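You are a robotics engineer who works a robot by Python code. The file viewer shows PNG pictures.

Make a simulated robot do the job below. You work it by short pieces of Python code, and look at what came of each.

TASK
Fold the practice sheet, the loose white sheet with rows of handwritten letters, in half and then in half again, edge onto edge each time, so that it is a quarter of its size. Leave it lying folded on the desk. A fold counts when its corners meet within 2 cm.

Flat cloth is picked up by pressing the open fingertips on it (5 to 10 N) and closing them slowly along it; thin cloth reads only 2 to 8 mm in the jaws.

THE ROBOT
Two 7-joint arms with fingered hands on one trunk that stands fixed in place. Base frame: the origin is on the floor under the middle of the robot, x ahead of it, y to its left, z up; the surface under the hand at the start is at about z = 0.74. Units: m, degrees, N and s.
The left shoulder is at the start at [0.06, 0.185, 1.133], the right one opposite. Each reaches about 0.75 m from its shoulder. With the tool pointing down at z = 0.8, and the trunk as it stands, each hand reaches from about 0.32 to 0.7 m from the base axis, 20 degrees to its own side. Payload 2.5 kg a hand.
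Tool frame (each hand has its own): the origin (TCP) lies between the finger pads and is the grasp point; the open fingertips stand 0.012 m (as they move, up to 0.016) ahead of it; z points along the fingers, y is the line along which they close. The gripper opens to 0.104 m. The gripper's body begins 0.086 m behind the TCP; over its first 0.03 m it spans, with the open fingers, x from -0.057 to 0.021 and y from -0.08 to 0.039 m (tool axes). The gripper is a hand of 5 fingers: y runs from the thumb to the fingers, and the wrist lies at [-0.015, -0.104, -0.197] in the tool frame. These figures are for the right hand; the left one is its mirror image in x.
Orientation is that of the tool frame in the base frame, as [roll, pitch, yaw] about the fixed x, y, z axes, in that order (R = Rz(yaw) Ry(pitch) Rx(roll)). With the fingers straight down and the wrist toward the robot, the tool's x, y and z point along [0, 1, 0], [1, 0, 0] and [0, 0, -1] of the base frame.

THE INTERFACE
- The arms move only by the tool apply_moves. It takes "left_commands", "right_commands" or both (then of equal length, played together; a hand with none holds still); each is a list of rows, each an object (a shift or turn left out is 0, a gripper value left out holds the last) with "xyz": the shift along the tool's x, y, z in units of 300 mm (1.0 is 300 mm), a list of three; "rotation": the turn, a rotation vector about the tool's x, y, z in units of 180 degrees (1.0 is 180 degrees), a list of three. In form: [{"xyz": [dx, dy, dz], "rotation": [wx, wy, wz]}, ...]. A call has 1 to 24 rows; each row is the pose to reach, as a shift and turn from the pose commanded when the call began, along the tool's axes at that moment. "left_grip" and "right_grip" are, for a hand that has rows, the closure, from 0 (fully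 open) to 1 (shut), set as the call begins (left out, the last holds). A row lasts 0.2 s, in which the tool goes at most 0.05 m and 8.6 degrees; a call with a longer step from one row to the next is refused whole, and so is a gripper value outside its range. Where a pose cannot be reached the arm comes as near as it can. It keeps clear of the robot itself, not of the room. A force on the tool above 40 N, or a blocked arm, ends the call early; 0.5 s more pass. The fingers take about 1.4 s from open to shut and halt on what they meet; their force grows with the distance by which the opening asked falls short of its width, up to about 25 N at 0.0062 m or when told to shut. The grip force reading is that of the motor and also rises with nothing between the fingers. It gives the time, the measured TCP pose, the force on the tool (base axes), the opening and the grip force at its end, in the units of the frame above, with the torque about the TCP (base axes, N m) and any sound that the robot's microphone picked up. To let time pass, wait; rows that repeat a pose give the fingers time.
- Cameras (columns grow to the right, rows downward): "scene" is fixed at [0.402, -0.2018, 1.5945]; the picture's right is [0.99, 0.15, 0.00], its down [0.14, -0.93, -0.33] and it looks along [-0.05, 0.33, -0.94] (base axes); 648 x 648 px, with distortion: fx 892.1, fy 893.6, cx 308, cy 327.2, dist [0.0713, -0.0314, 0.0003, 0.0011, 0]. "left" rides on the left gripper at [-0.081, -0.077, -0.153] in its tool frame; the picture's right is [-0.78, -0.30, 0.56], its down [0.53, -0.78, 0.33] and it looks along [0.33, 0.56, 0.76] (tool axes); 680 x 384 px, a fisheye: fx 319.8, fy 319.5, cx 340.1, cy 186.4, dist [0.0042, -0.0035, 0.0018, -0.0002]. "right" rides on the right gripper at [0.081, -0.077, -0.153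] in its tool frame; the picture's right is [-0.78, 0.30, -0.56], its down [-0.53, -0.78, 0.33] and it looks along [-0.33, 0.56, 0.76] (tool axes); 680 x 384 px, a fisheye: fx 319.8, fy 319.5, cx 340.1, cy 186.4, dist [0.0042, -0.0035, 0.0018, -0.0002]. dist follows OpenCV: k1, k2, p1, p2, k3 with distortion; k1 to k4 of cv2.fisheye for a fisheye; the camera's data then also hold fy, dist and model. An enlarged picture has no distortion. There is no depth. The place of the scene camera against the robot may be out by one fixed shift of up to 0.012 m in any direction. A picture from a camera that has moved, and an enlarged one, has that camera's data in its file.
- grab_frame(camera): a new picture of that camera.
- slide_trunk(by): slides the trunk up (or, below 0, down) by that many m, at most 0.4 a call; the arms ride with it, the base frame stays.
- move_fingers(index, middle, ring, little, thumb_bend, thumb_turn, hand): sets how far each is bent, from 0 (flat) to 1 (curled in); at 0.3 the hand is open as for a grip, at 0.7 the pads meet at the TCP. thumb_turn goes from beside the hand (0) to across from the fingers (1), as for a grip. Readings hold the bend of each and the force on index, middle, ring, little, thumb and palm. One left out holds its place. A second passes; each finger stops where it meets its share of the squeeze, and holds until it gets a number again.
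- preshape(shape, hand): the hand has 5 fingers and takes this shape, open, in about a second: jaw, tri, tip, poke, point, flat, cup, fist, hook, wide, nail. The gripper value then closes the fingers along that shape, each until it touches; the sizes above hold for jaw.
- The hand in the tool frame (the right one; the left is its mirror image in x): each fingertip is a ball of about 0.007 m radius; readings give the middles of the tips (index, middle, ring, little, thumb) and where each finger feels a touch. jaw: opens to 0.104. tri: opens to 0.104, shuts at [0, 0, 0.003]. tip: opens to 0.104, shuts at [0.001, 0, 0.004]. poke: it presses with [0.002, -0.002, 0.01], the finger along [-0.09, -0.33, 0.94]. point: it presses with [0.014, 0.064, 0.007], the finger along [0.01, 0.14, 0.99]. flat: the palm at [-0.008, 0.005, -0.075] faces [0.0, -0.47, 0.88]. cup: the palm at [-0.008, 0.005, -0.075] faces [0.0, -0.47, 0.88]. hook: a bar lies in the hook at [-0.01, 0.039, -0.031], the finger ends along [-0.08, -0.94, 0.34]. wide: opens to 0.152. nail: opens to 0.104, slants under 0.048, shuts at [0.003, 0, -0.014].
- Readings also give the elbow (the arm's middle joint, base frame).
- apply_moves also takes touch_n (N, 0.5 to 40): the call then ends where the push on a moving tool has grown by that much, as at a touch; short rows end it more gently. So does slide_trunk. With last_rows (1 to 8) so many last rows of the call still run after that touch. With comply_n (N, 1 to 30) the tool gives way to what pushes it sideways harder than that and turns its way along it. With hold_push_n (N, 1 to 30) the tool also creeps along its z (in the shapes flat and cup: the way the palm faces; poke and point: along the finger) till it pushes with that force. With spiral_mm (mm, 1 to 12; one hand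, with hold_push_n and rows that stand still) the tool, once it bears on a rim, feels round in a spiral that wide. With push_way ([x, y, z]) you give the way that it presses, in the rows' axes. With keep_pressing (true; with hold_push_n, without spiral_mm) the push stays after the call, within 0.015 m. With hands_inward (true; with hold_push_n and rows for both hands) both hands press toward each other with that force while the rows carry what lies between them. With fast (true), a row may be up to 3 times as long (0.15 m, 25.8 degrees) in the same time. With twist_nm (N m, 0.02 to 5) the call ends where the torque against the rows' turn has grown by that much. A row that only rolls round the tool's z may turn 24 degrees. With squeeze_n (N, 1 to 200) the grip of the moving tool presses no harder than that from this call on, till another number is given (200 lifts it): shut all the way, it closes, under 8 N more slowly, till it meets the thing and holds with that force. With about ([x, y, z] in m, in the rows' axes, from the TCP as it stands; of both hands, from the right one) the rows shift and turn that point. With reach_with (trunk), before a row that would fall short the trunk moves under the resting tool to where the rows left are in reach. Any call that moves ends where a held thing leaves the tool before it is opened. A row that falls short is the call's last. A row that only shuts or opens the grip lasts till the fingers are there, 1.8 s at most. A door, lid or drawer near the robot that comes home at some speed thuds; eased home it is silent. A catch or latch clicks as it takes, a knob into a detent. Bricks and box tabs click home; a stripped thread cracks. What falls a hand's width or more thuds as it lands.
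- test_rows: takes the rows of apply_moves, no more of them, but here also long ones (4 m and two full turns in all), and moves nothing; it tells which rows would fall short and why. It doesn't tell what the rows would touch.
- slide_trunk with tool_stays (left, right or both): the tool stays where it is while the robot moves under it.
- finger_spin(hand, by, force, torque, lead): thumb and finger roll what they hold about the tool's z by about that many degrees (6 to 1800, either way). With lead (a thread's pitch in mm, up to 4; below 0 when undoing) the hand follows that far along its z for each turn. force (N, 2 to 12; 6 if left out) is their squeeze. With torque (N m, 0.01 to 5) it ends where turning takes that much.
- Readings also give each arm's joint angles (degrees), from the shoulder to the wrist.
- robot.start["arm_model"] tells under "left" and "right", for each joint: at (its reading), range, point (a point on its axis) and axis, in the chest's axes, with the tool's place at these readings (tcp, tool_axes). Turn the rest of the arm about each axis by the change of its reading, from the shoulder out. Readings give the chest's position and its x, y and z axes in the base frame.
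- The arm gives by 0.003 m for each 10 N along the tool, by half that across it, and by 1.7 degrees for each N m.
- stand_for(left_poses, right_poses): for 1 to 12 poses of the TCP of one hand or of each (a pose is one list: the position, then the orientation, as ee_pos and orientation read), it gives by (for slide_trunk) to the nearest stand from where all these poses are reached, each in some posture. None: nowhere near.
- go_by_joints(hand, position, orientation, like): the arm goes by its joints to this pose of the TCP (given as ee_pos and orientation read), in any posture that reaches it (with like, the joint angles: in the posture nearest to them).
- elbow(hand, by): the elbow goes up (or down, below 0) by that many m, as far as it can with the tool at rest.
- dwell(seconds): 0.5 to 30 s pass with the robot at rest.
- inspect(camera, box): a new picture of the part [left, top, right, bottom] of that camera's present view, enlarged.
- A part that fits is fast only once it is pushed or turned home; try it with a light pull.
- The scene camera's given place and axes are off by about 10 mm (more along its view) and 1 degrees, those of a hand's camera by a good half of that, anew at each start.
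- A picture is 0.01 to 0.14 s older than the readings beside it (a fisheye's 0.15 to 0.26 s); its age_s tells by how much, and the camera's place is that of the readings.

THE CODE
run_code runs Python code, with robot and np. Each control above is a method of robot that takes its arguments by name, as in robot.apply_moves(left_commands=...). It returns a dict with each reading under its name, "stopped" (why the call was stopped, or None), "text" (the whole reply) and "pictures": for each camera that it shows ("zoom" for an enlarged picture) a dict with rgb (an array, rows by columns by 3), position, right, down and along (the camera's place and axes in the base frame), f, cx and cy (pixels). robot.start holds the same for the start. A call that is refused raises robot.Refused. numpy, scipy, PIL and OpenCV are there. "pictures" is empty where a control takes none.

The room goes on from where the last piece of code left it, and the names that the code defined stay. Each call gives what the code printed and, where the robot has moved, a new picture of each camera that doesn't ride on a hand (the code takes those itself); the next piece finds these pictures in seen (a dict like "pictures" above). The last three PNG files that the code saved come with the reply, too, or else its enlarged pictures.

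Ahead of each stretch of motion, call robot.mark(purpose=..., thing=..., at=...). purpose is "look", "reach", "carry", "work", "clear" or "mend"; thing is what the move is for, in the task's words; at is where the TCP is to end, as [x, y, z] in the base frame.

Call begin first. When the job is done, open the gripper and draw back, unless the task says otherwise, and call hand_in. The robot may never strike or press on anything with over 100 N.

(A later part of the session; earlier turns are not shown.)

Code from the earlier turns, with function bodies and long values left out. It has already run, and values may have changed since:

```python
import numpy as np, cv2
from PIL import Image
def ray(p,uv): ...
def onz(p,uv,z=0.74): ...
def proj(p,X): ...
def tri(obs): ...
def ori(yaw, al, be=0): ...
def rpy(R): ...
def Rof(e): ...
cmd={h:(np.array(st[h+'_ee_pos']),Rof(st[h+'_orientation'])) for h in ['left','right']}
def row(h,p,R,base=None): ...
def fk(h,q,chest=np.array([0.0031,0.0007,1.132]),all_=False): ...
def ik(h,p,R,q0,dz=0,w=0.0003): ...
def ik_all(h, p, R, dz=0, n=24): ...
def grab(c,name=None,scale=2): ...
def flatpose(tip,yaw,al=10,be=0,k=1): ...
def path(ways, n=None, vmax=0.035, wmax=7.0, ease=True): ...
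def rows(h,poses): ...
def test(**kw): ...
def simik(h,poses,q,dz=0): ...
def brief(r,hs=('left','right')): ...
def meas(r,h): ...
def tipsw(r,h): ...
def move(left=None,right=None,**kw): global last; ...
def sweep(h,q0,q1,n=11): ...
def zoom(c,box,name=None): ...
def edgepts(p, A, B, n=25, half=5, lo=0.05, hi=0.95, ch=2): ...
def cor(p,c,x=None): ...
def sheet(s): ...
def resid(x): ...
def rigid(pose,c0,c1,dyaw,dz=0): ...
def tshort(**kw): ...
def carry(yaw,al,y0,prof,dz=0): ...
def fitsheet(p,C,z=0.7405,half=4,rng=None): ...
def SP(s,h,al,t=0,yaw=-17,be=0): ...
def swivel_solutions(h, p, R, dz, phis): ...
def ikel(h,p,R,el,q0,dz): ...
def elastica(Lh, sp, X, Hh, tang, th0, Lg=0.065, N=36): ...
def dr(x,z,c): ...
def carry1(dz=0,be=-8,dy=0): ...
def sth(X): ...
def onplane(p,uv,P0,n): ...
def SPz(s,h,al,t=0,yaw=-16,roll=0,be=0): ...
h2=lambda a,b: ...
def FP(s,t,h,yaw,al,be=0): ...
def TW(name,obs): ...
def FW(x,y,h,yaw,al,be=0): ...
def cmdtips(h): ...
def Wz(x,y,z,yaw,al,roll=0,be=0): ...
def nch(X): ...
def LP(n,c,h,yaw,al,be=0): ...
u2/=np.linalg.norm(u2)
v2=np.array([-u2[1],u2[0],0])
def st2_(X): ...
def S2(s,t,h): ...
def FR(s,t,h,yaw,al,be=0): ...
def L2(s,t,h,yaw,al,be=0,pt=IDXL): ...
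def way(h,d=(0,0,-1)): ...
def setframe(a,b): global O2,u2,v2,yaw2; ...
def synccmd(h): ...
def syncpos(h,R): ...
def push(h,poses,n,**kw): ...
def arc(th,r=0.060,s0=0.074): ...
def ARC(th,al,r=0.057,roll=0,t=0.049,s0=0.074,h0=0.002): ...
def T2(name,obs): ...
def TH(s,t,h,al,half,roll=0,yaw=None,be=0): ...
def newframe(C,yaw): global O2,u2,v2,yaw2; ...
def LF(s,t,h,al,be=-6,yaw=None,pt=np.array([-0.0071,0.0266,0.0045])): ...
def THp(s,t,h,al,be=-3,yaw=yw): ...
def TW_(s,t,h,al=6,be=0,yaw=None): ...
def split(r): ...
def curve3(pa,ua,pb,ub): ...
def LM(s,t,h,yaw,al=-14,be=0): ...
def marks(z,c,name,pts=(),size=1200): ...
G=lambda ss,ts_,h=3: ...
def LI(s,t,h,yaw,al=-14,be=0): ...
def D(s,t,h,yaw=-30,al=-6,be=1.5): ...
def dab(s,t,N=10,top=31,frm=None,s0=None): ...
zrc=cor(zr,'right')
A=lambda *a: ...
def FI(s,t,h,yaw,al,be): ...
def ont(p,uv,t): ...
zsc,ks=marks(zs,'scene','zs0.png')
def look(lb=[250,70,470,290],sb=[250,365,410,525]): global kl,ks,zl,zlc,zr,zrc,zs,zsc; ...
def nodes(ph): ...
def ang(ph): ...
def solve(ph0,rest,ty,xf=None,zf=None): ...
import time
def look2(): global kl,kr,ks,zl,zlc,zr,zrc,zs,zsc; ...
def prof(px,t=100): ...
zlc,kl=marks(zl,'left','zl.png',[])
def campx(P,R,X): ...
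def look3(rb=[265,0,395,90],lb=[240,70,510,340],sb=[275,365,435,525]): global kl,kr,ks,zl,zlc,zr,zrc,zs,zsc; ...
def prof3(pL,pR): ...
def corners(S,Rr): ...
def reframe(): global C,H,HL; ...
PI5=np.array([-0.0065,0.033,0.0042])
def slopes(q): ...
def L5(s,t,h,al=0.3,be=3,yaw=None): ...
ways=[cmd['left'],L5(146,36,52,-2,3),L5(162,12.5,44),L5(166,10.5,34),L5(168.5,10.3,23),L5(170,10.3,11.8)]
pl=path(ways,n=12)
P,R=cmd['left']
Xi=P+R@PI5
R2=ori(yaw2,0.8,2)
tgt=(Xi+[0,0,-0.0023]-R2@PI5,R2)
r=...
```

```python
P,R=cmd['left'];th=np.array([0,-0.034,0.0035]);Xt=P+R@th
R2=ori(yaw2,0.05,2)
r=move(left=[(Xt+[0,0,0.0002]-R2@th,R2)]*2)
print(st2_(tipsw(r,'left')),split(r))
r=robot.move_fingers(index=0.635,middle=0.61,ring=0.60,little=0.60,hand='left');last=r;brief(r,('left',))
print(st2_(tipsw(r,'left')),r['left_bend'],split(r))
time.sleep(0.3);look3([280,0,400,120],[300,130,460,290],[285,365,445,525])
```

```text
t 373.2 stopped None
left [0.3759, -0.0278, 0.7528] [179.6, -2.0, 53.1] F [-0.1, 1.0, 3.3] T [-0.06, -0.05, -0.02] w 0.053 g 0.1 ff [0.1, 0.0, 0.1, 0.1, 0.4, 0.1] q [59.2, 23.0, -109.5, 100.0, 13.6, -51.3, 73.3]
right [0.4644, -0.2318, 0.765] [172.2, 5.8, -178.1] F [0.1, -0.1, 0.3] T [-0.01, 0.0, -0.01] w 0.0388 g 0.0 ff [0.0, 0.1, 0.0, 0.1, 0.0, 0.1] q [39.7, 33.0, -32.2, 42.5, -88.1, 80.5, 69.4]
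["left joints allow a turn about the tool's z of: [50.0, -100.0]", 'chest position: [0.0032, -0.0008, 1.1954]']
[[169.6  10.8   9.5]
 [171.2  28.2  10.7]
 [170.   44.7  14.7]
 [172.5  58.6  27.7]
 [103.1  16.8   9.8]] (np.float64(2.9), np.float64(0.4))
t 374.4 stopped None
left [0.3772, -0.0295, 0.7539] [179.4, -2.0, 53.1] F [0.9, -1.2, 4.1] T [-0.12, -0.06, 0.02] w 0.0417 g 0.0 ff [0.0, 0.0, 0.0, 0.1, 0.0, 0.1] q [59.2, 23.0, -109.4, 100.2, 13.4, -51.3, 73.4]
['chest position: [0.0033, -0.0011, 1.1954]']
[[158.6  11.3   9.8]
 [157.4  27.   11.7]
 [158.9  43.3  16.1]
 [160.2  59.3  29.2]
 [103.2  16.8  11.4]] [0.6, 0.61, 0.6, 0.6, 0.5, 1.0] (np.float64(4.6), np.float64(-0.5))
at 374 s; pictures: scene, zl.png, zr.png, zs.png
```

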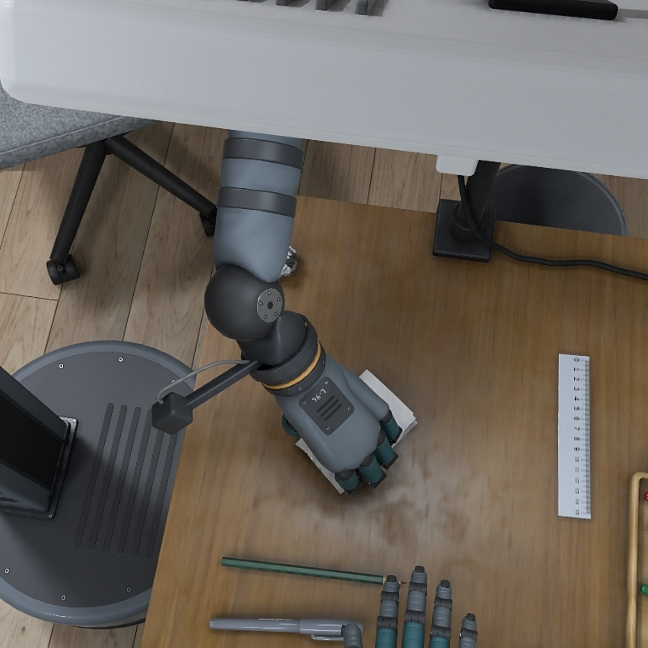

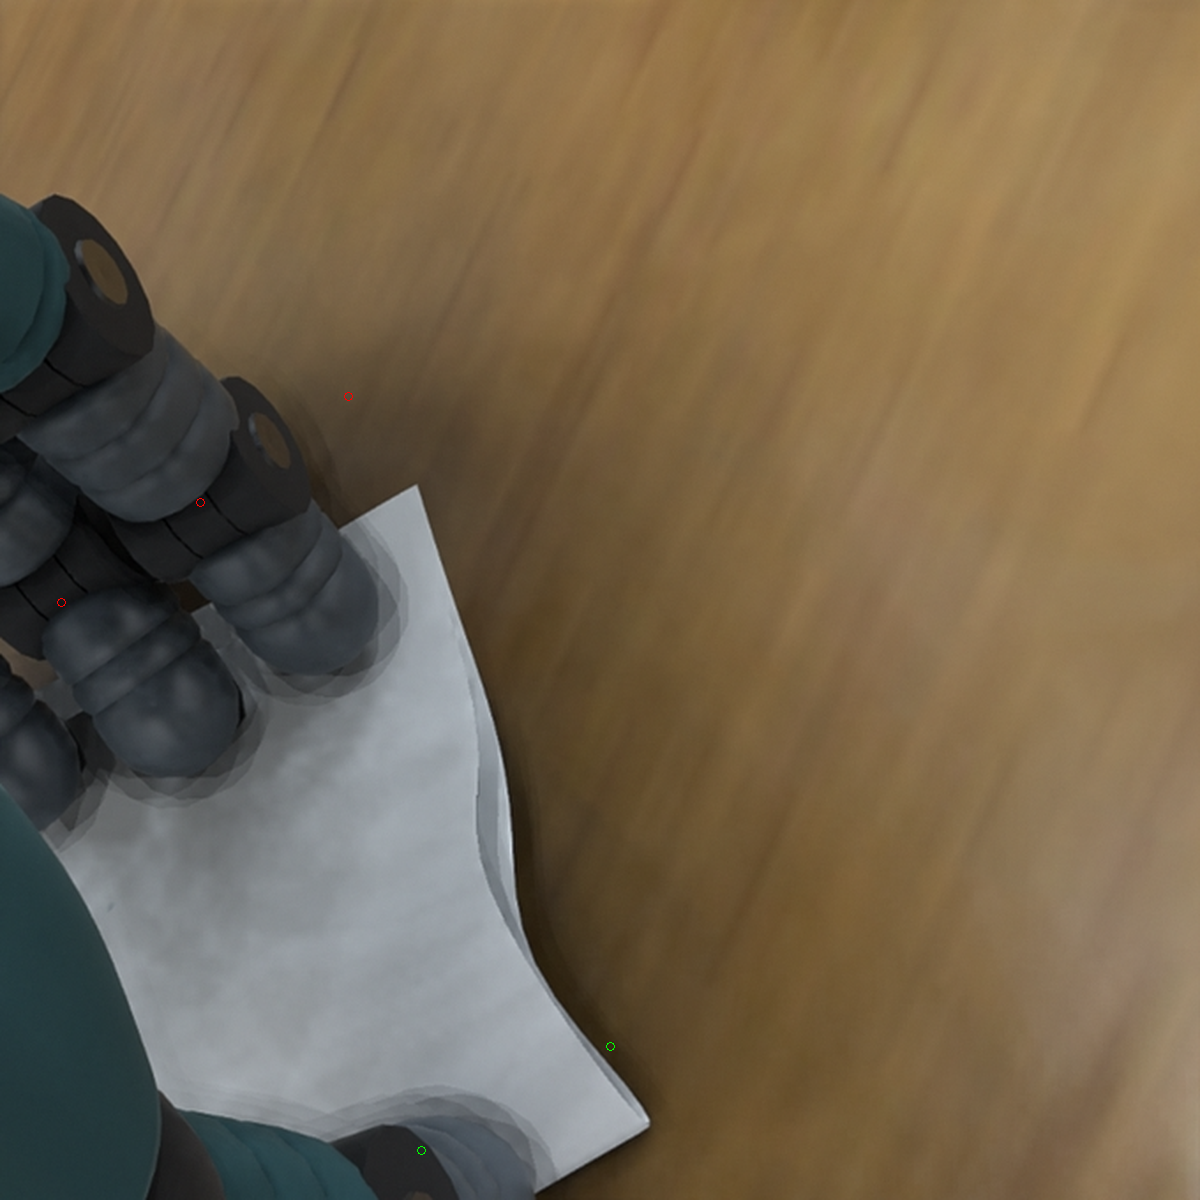

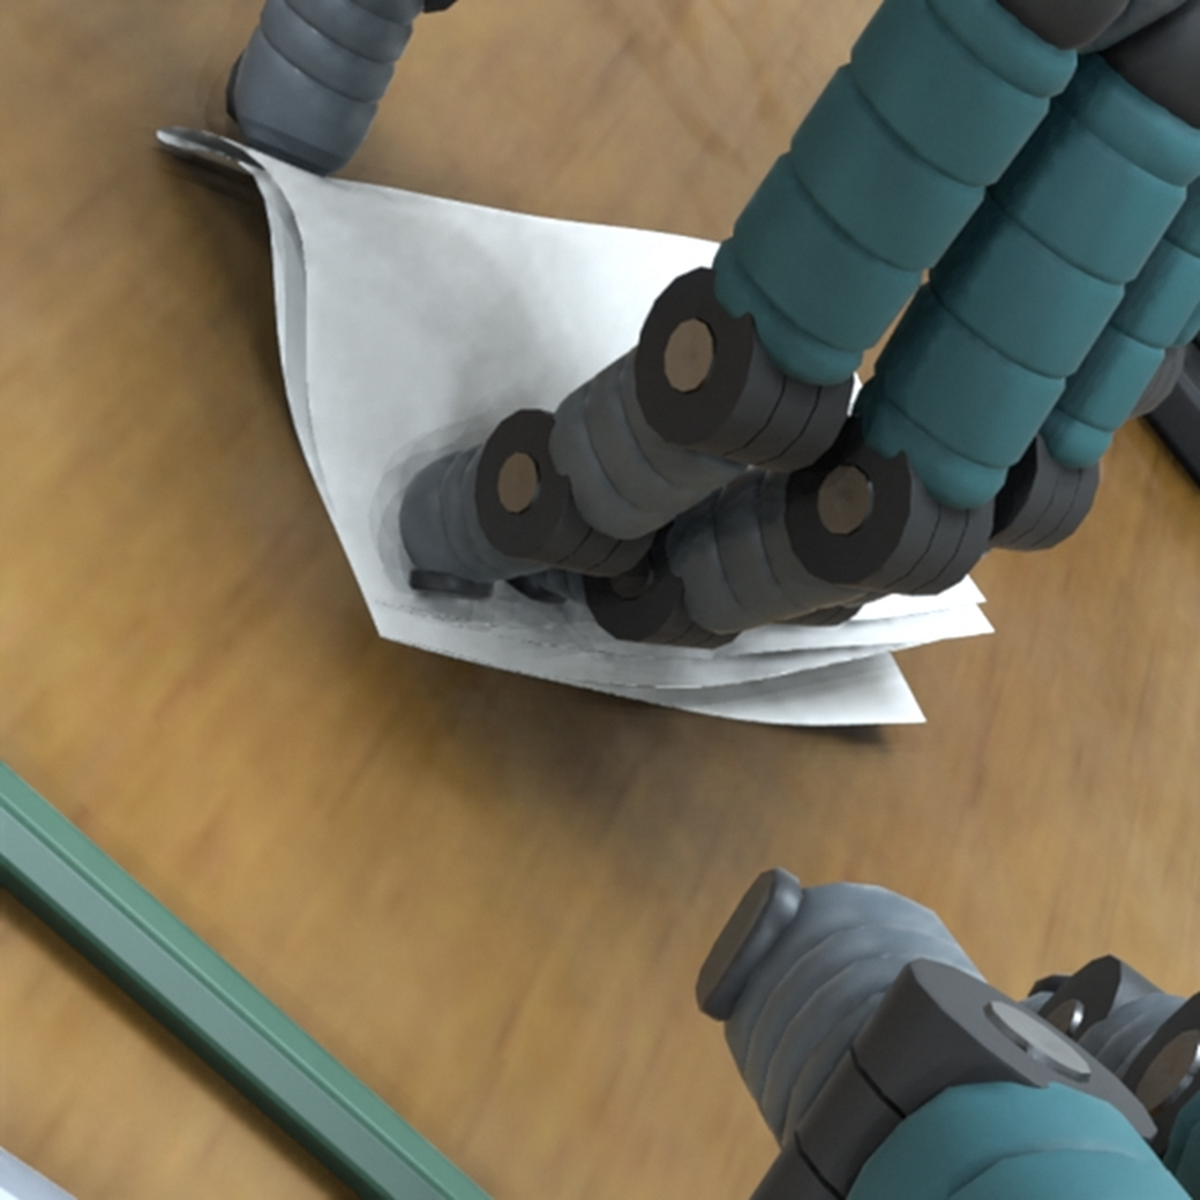

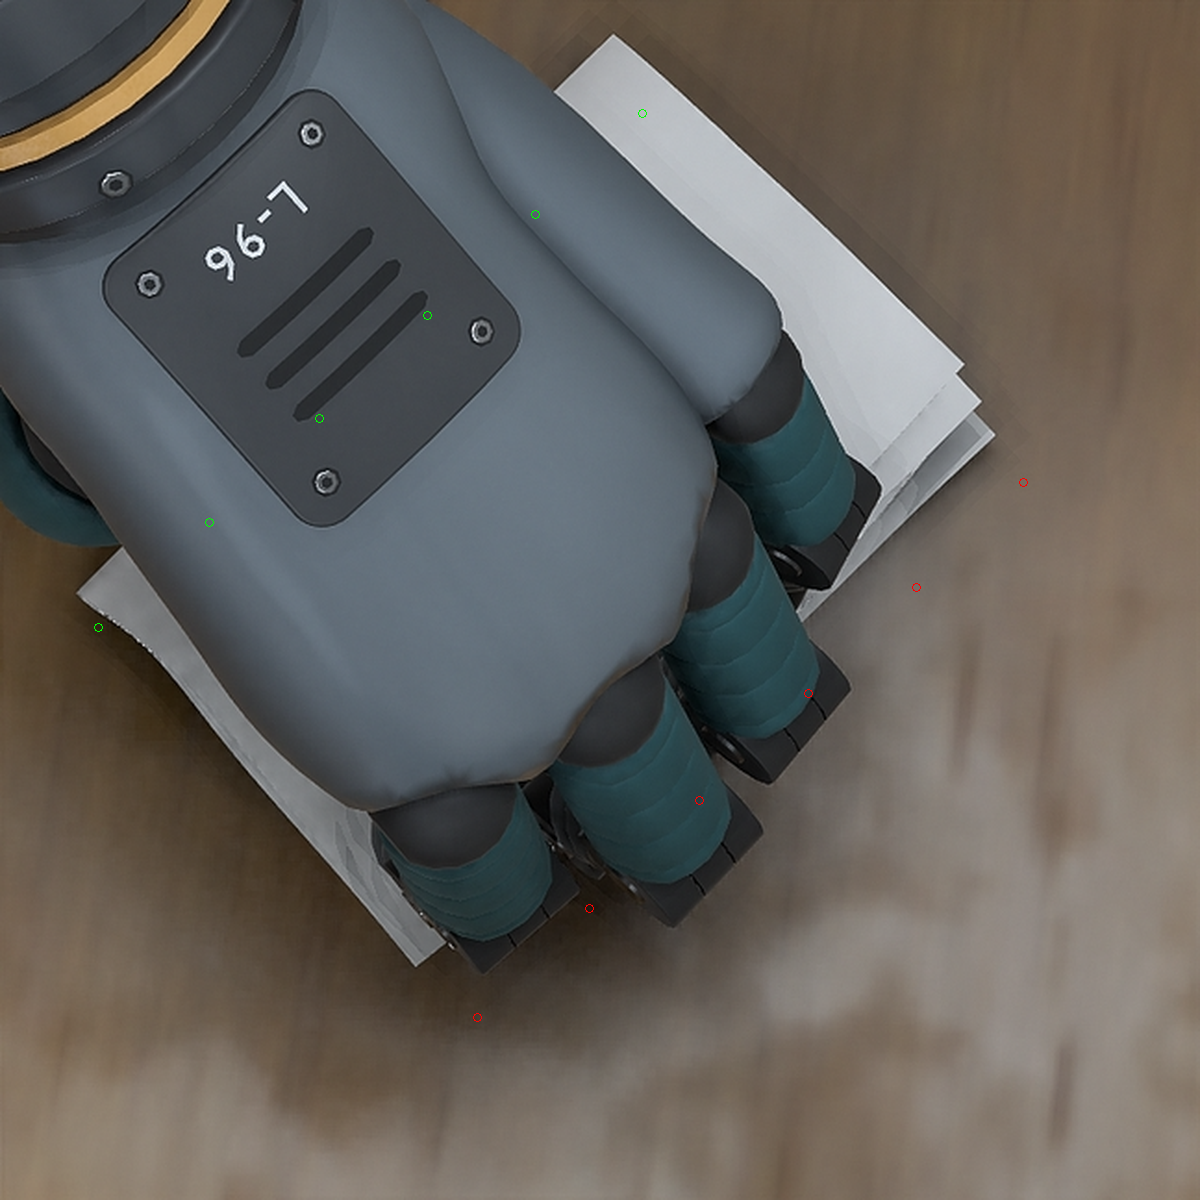

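```python
z2=zoom('right',[288,5,328,55]);z2c,k2=marks(z2,'right','z2.png',[],size=1000)
pB=[(158,138),(190,143),(225,155),(255,178),(268,215),(273,270),(276,330),(285,400),(305,465),(340,545),(380,636)]
pT=[(158,132),(185,128),(225,138),(262,168),(290,205),(304,250),(306,320),(307,390),(315,460),(340,535),(375,600)]
slopes(ont(zrc,np.array(pB)/kr,0.5));slopes(ont(zrc,np.array(pT)/kr,1.5))
slopes(ont(zlc,np.array([(650,1122),(610,1070),(570,1015),(535,962),(520,915),(513,860),(508,790),(490,710),(460,620),(417,485)])/kl,-0.5))
```

```text
[[106.2, 2.1], [110.1, 5.6], [114.7, 9.0], [119.6, 11.1], [123.9, 10.6], [128.7, 8.1], [133.9, 5.2], [140.4, 2.3], [147.7, 1.0], [157.6, 0.6], [168.8, 0.2]]
slopes [ 42.  36.  23.  -7. -28. -29. -24. -10.  -2.  -2.] len [ 5.2  5.7  5.3  4.3  5.4  6.   7.1  7.4  9.9 11.2]
[[104.8, 1.8], [107.4, 5.2], [112.5, 9.3], [118.7, 11.8], [124.5, 13.0], [129.4, 12.1], [135.2, 8.5], [141.0, 4.8], [147.5, 1.8], [156.1, 0.5], [164.7, 1.0]]
slopes [ 53.  39.  22.  12. -10. -32. -33. -25.  -9.   3.] len [4.3 6.5 6.7 5.9 5.  6.8 6.9 7.2 8.7 8.6]
[[103.3, 2.5], [107.4, 6.1], [111.7, 9.4], [116.0, 12.0], [120.4, 11.4], [126.0, 8.6], [133.9, 4.0], [143.1, 1.0], [153.5, -0.5], [170.8, -3.4]]
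slopes [ 41.  38.  31.  -8. -27. -30. -18.  -8. -10.] len [ 5.5  5.4  5.   4.4  6.3  9.1  9.7 10.5 17.5]
at 374 s; pictures: z2.png
```

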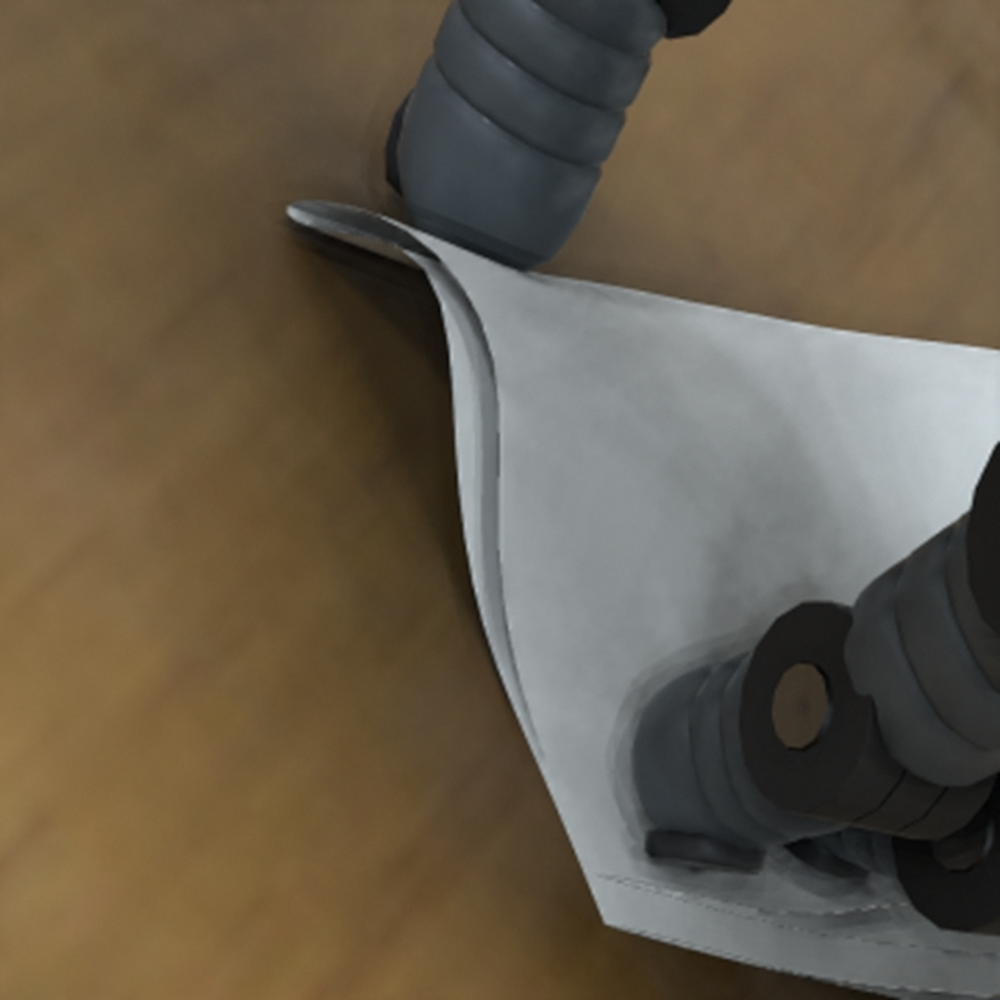

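```python
R=cmd['left'][1];syncpos('left',R);P=cmd['left'][0]
end=LI(128,45,56,yaw2,-4,4)
robot.mark(purpose='mend',thing='folded practice sheet: let the arched stack go',at=[float(x) for x in end[0]])
r=move(left=[(P+[0,0,0.002],R),(P+[0,0,0.006],R)])
if r['stopped']: syncpos('left',R)
P=cmd['left'][0]
pl=path([cmd['left'],(P+[0,0,0.018]-u2*0.003,R),(P+[0,0,0.038]-u2*0.012+v2*0.006,R),end],n=9)
r=move(left=pl,left_grip=0.35)
print(st2_(tipsw(r,'left')),r['left_bend'])
time.sleep(0.8);look3([280,0,400,120],[270,10,510,250],[275,365,435,525])
```

```text
t 375.1 stopped None
left [0.3754, -0.0289, 0.7567] [179.8, -2.1, 53.1] F [0.7, -0.3, 0.3] T [0.01, 0.0, -0.03] w 0.0362 g 0.0 ff [0.1, 0.0, 0.1, 0.0, 0.0, 0.0] q [59.7, 23.3, -109.3, 101.2, 14.2, -52.2, 73.1]
right [0.4645, -0.232, 0.765] [172.2, 5.8, -178.1] F [0.2, -0.4, 0.6] T [-0.04, -0.01, -0.01] w 0.0388 g 0.0 ff [0.1, 0.0, 0.0, 0.0, 0.0, 0.0] q [39.6, 33.1, -32.2, 42.7, -88.1, 80.5, 69.4]
["left joints allow a turn about the tool's z of: [50.0, -100.0]", 'chest position: [0.0035, -0.0009, 1.1953]']
t 377.3 stopped None
left [0.3516, 0.0324, 0.8042] [-176.1, -4.3, 52.8] F [0.0, -0.2, 0.4] T [-0.01, 0.02, 0.01] w 0.068 g 0.1 ff [0.1, 0.0, 0.0, 0.0, 0.0, 0.0] q [66.7, 35.5, -110.5, 118.7, 20.8, -59.5, 68.8]
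right [0.4642, -0.2317, 0.765] [172.2, 5.8, -178.1] F [-0.1, -0.3, -0.2] T [0.01, -0.04, 0.0] w 0.0388 g 0.1 ff [0.1, 0.0, 0.1, 0.0, 0.0, 0.0] q [39.7, 32.8, -32.2, 41.9, -88.1, 80.5, 68.9]
["left joints allow a turn about the tool's z of: [40.0, -120.0]", 'chest position: [0.0042, -0.0012, 1.1984]']
[[120.2  44.7  57.9]
 [120.6  62.2  59. ]
 [121.5  78.6  63.4]
 [124.6  92.1  77.4]
 [ 39.2  49.8  64.2]] [0.44, 0.44, 0.44, 0.44, 0.44, 0.99]
at 377 s; pictures: scene, zl.png, zr.png, zs.png
```

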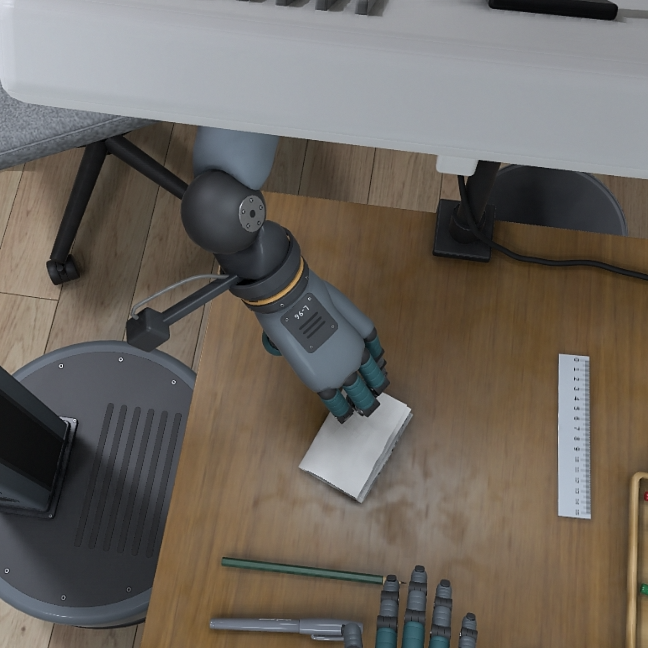

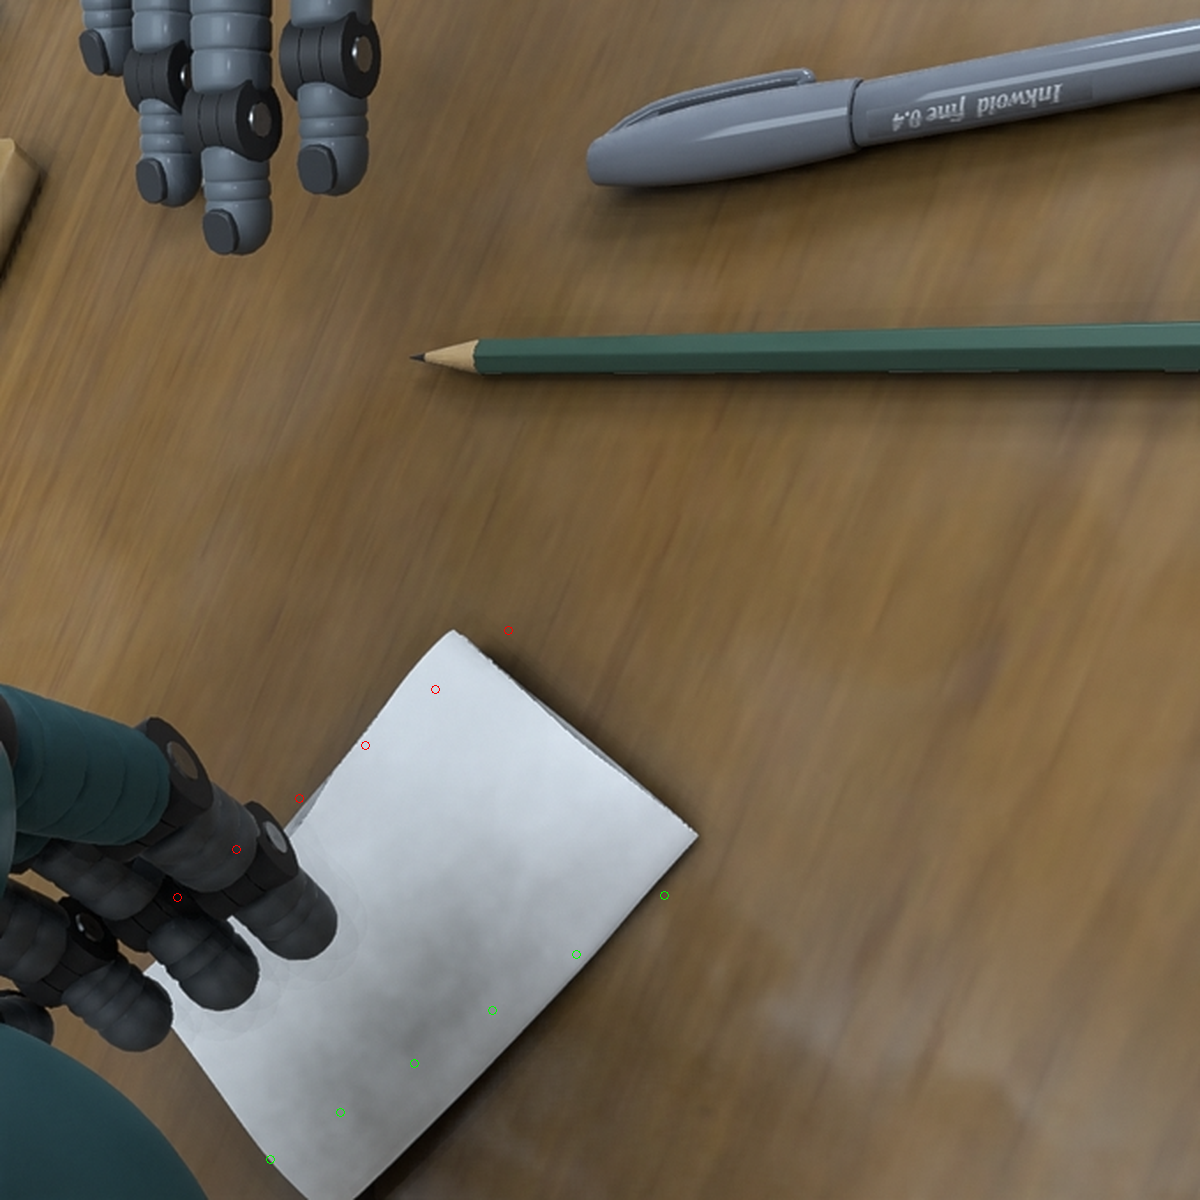

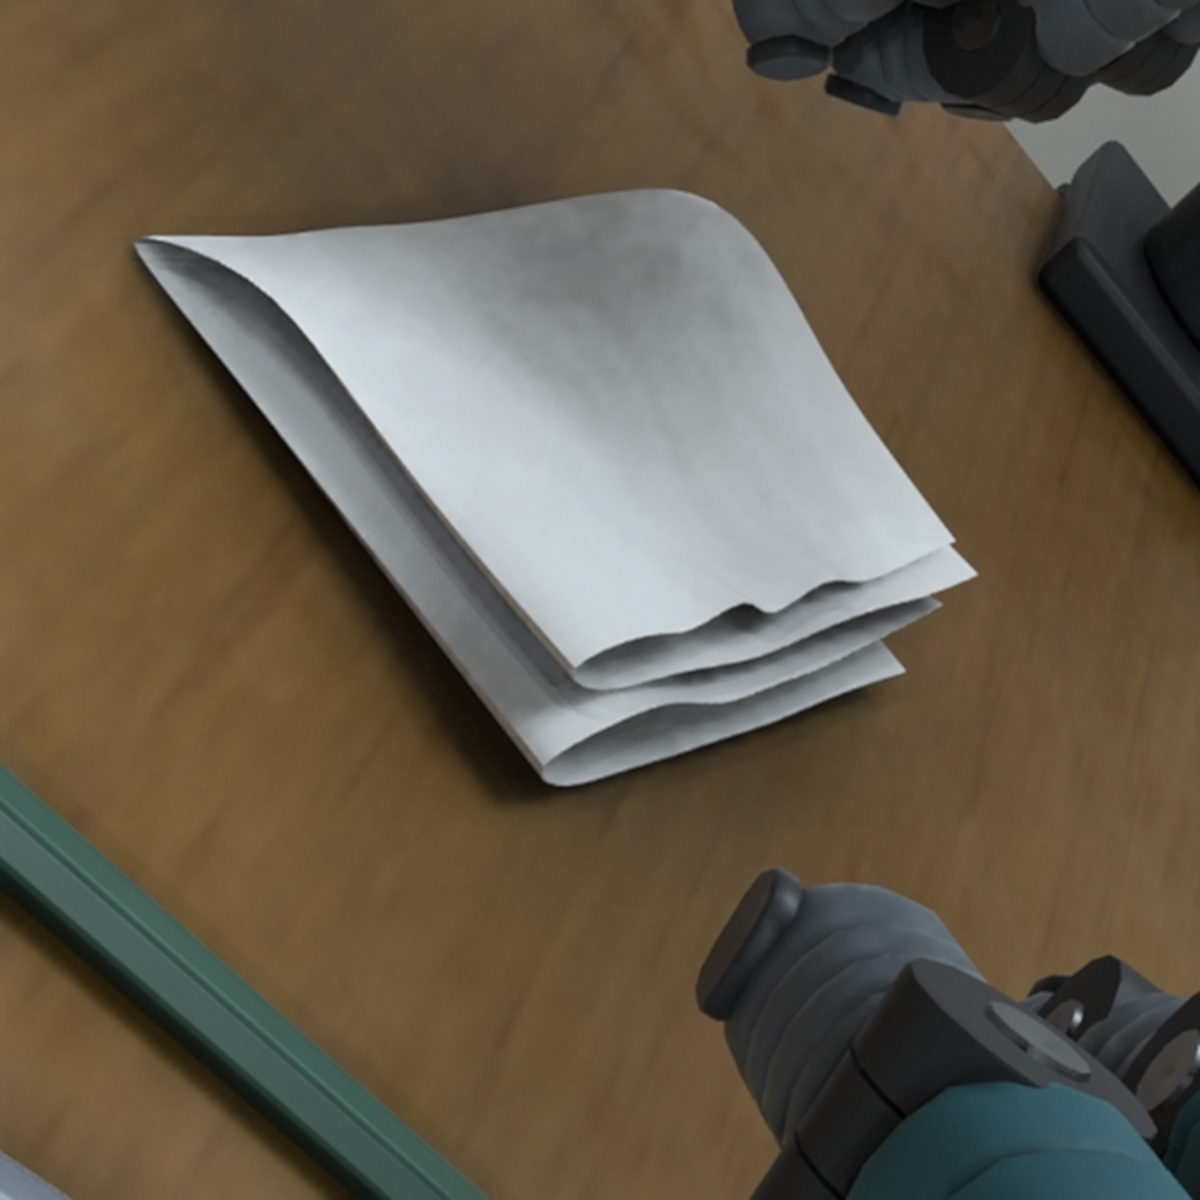

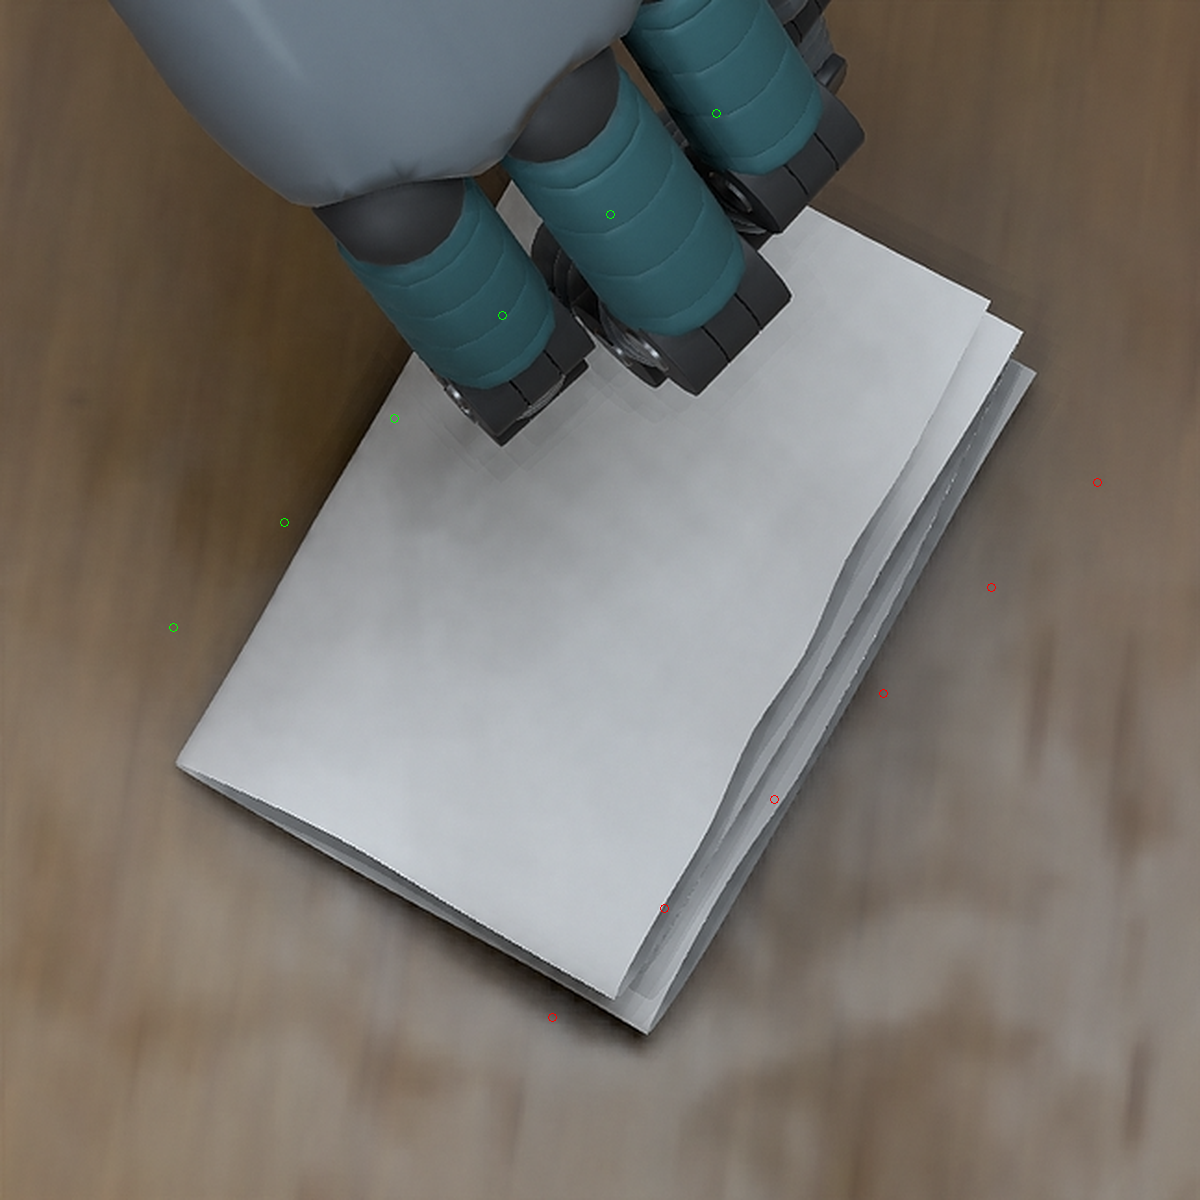

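```python
z3=zoom('scene',[390,390,430,430]);z3c,k3=marks(z3,'scene','z3.png',[],size=800)
XX=corners(dict(L1=(1036,374),L2=(1013,357),L3=(1024,333),L4=(991,301),TR=(615,999),BR=(648,1034),HR=(176,764)),dict(L1=(906,672),L2=(943,604),L3=(979,574),L4=(956,541),TR=(576,672),BR=(542,772),HR=(135,242)))
```

```text
L1 [164.7 103.6   7.1] [0.1 0.1]
L2 [162.3 100.5  17.4] [0.1 0.1]
L3 [161.6 102.4  22.9] [0.2 0.2]
L4 [155.7 102.6  22. ] [0.1 0.1]
TR [185.3   5.3  17.5] [0.1 0.1]
BR [190.4   6.6   7.7] [0.1 0.1]
HR [123.2 -12.    2.2] [0.1 0.1]
L1 L2 3D 11.0 plan 4.0
L3 L4 3D 6.0 plan 6.0
L2 L3 3D 5.9 plan 2.0
L1 L3 3D 16.2 plan 3.3
L1 L4 3D 17.5 plan 9.1
TR BR 3D 11.1 plan 5.2
at 377 s; pictures: z3.png
```

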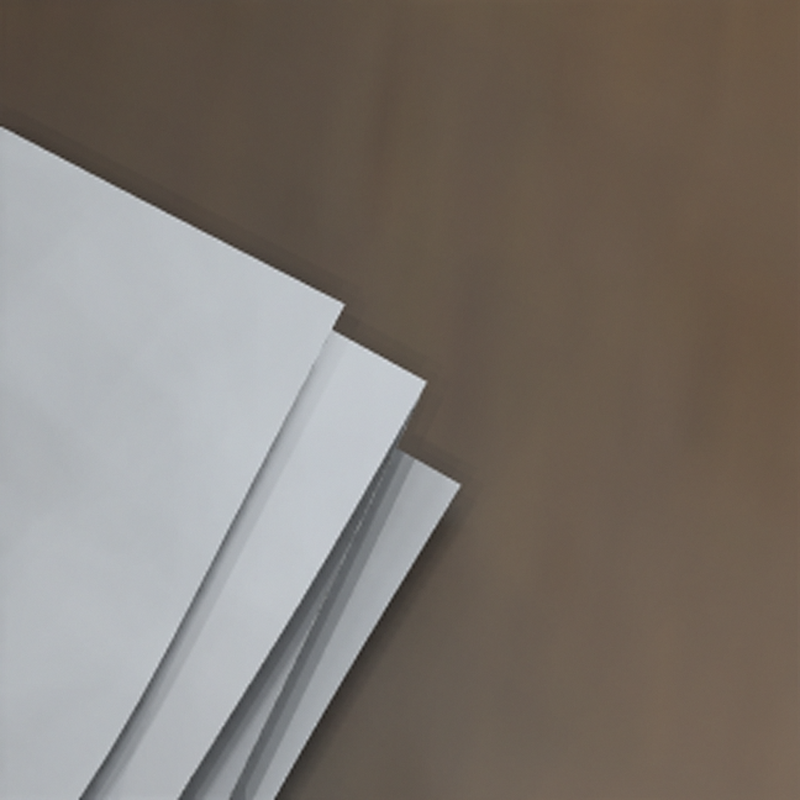

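```python
endL=(np.array([0.335,0.135,0.885]),ori(-22,0,0))
PL,RL=cmd['left'];PR,RR=cmd['right']
pl=path([cmd['left'],(PL+[-0.005,0.025,0.035],RL),endL],n=8)
pr=path([cmd['right'],(PR+[-0.02,-0.02,0.06],RR)],n=8)
print(tshort(left=pl,right=pr))
robot.mark(purpose='clear',thing='folded practice sheet',at=[float(x) for x in endL[0]])
r=move(left=pl,right=pr,left_grip=0.0,right_grip=0.0)
print(r['left_shape'],r['right_shape'],r['left_bend'],r['right_bend'])
print(np.round(tipsw(r,'left'),3),np.round(tipsw(r,'right'),3))
time.sleep(2.5)
g=grab('right');Image.fromarray(g['rgb']).save('gr.png')
zs=zoom('scene',[275,365,435,525]);zsc,ks=marks(zs,'scene','zs.png',[])
print(campx(*cmd['right'],np.array([XX[k] for k in ('L1','L4','TR','BR','HR')])))
```

```text
every row is in reach
t 380.0 stopped None
left [0.3347, 0.1343, 0.8852] [-180.0, -0.2, 67.9] F [0.9, 0.3, -0.5] T [0.0, 0.02, -0.01] w 0.0944 g 0.1 ff [0.1, 0.0, 0.0, 0.0, 0.1, 0.0] q [74.0, 66.5, -107.7, 141.4, 23.6, -59.5, 72.0]
right [0.4437, -0.2532, 0.8245] [172.3, 5.8, -178.0] F [-0.3, -0.1, 0.4] T [0.03, -0.02, -0.01] w 0.0 g 0.1 ff [0.1, 0.1, 0.0, 0.0, 0.0, 0.1] q [34.4, 44.0, -29.0, 62.7, -83.7, 84.1, 80.8]
["left joints allow a turn about the tool's z of: [40.0, -90.0]", "right joints allow a turn about the tool's z of: [70.0, -290.0]", 'chest position: [0.0039, -0.0005, 1.1968]']
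jaw flat [0.32, 0.3, 0.3, 0.31, 0.35, 0.97] [0.0, 0.0, 0.0, 0.01, 0.7, 0.0]
[[0.386 0.108 0.883]
 [0.394 0.123 0.882]
 [0.4   0.137 0.885]
 [0.404 0.153 0.905]
 [0.28  0.157 0.884]] [[ 0.424 -0.162  0.86 ]
 [ 0.448 -0.151  0.86 ]
 [ 0.469 -0.158  0.864]
 [ 0.491 -0.182  0.877]
 [ 0.396 -0.205  0.874]]
(array([[356.,  91.],
       [360.,  80.],
       [318.,  99.],
       [315., 108.],
       [278.,  62.]]), array([ 315.2, -257.7,  215.8]))
at 382 s; pictures: scene, gr.png, zs.png
```

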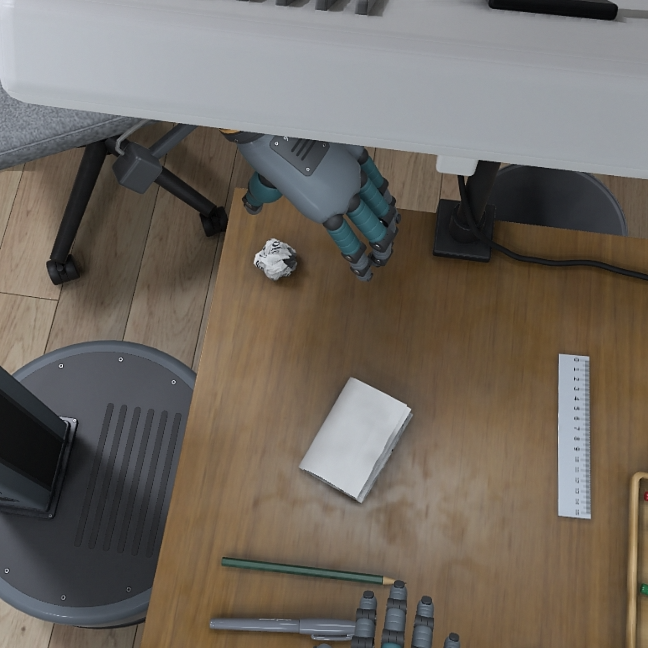

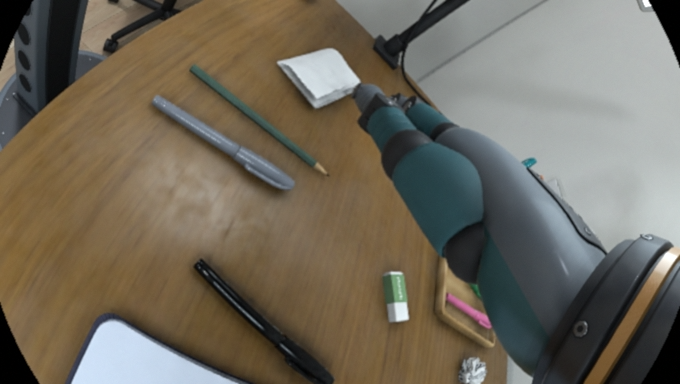

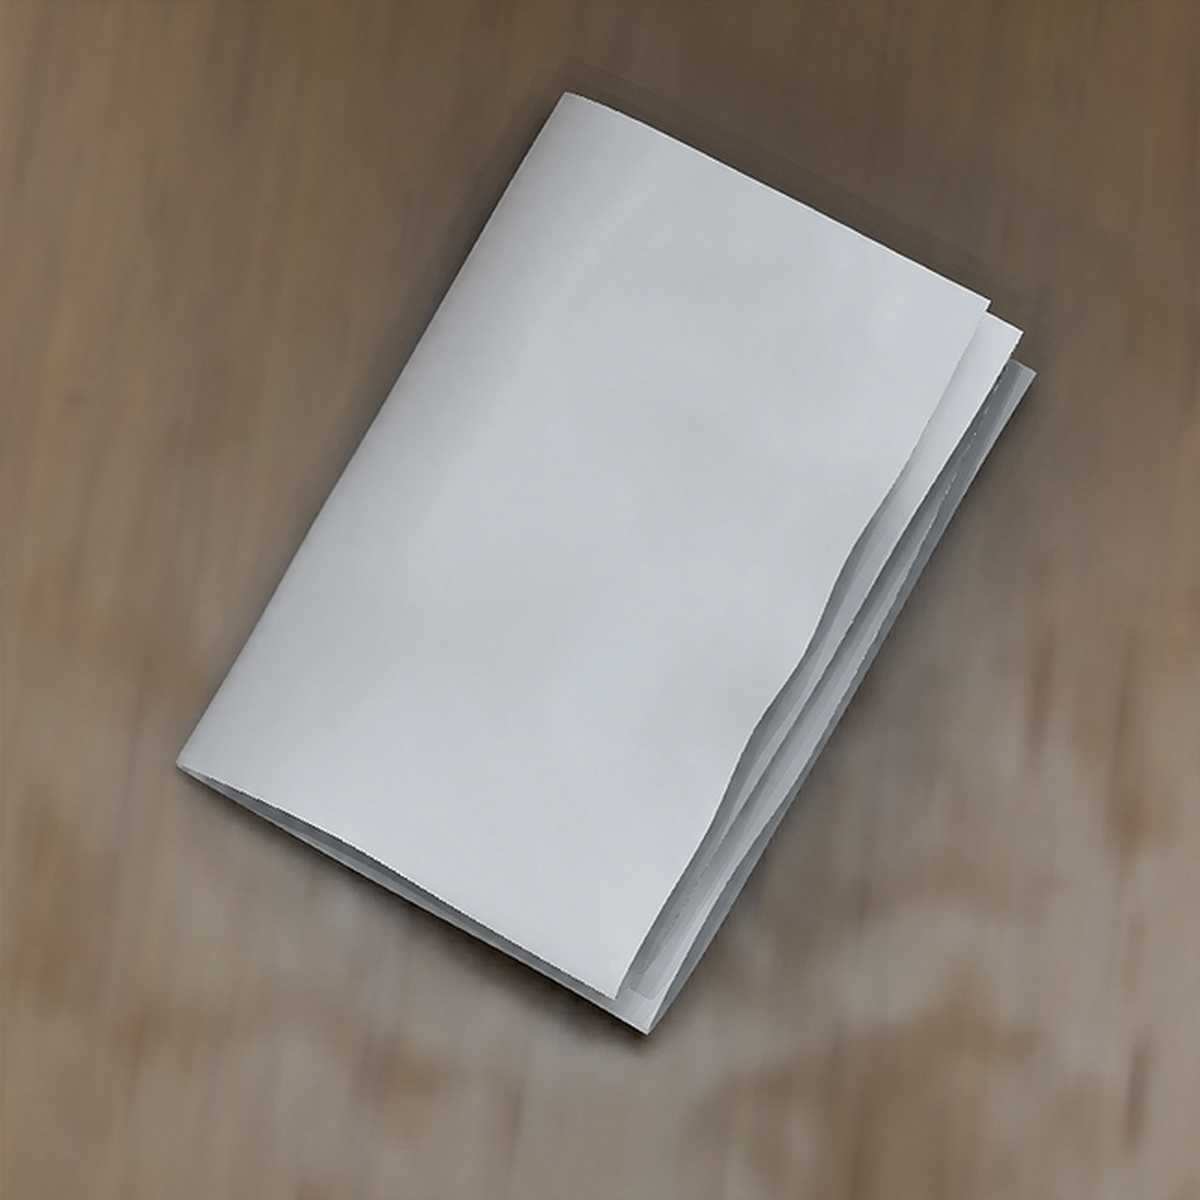

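```python
robot.mark(purpose='clear',thing='right hand open, away from the folded practice sheet',at=[float(x) for x in cmd['right'][0]])
r=robot.preshape(shape='jaw',hand='right');last=r;brief(r)
s0=robot.start['pictures']['scene']['rgb'];s1=grab('scene')['rgb']
Image.fromarray(np.hstack([s0,s1])).save('cmp.png')
zs=zoom('scene',[275,365,435,525]);zsc,ks=marks(zs,'scene','zs.png',[])
Q=onz(zsc,np.array([(176,764),(567,92),(1036,374),(648,1034)])/ks,0.7392+0.005)
print(np.round(np.linalg.norm(Q-np.roll(Q,-1,0),axis=1)*1e3,1))
```

```text
t 383.3 stopped None
left [0.3347, 0.1342, 0.8852] [-180.0, -0.2, 67.9] F [-0.7, 0.1, -0.3] T [-0.01, -0.01, 0.0] w 0.0944 g 0.1 ff [0.0, 0.0, 0.0, 0.0, 0.0, 0.1] q [74.0, 66.5, -107.7, 141.4, 23.6, -59.5, 72.0]
right [0.4436, -0.2531, 0.8244] [172.3, 5.8, -178.0] F [0.3, 0.2, -0.5] T [0.0, -0.03, -0.03] w 0.097 g 0.1 ff [0.1, 0.0, 0.0, 0.0, 0.0, 0.1] q [34.4, 44.0, -29.1, 62.7, -83.7, 84.1, 80.8]
['chest position: [0.004, -0.0005, 1.1968]']
[103.8  72.1 100.6  69.2]
at 384 s; pictures: scene, cmp.png, zs.png
```

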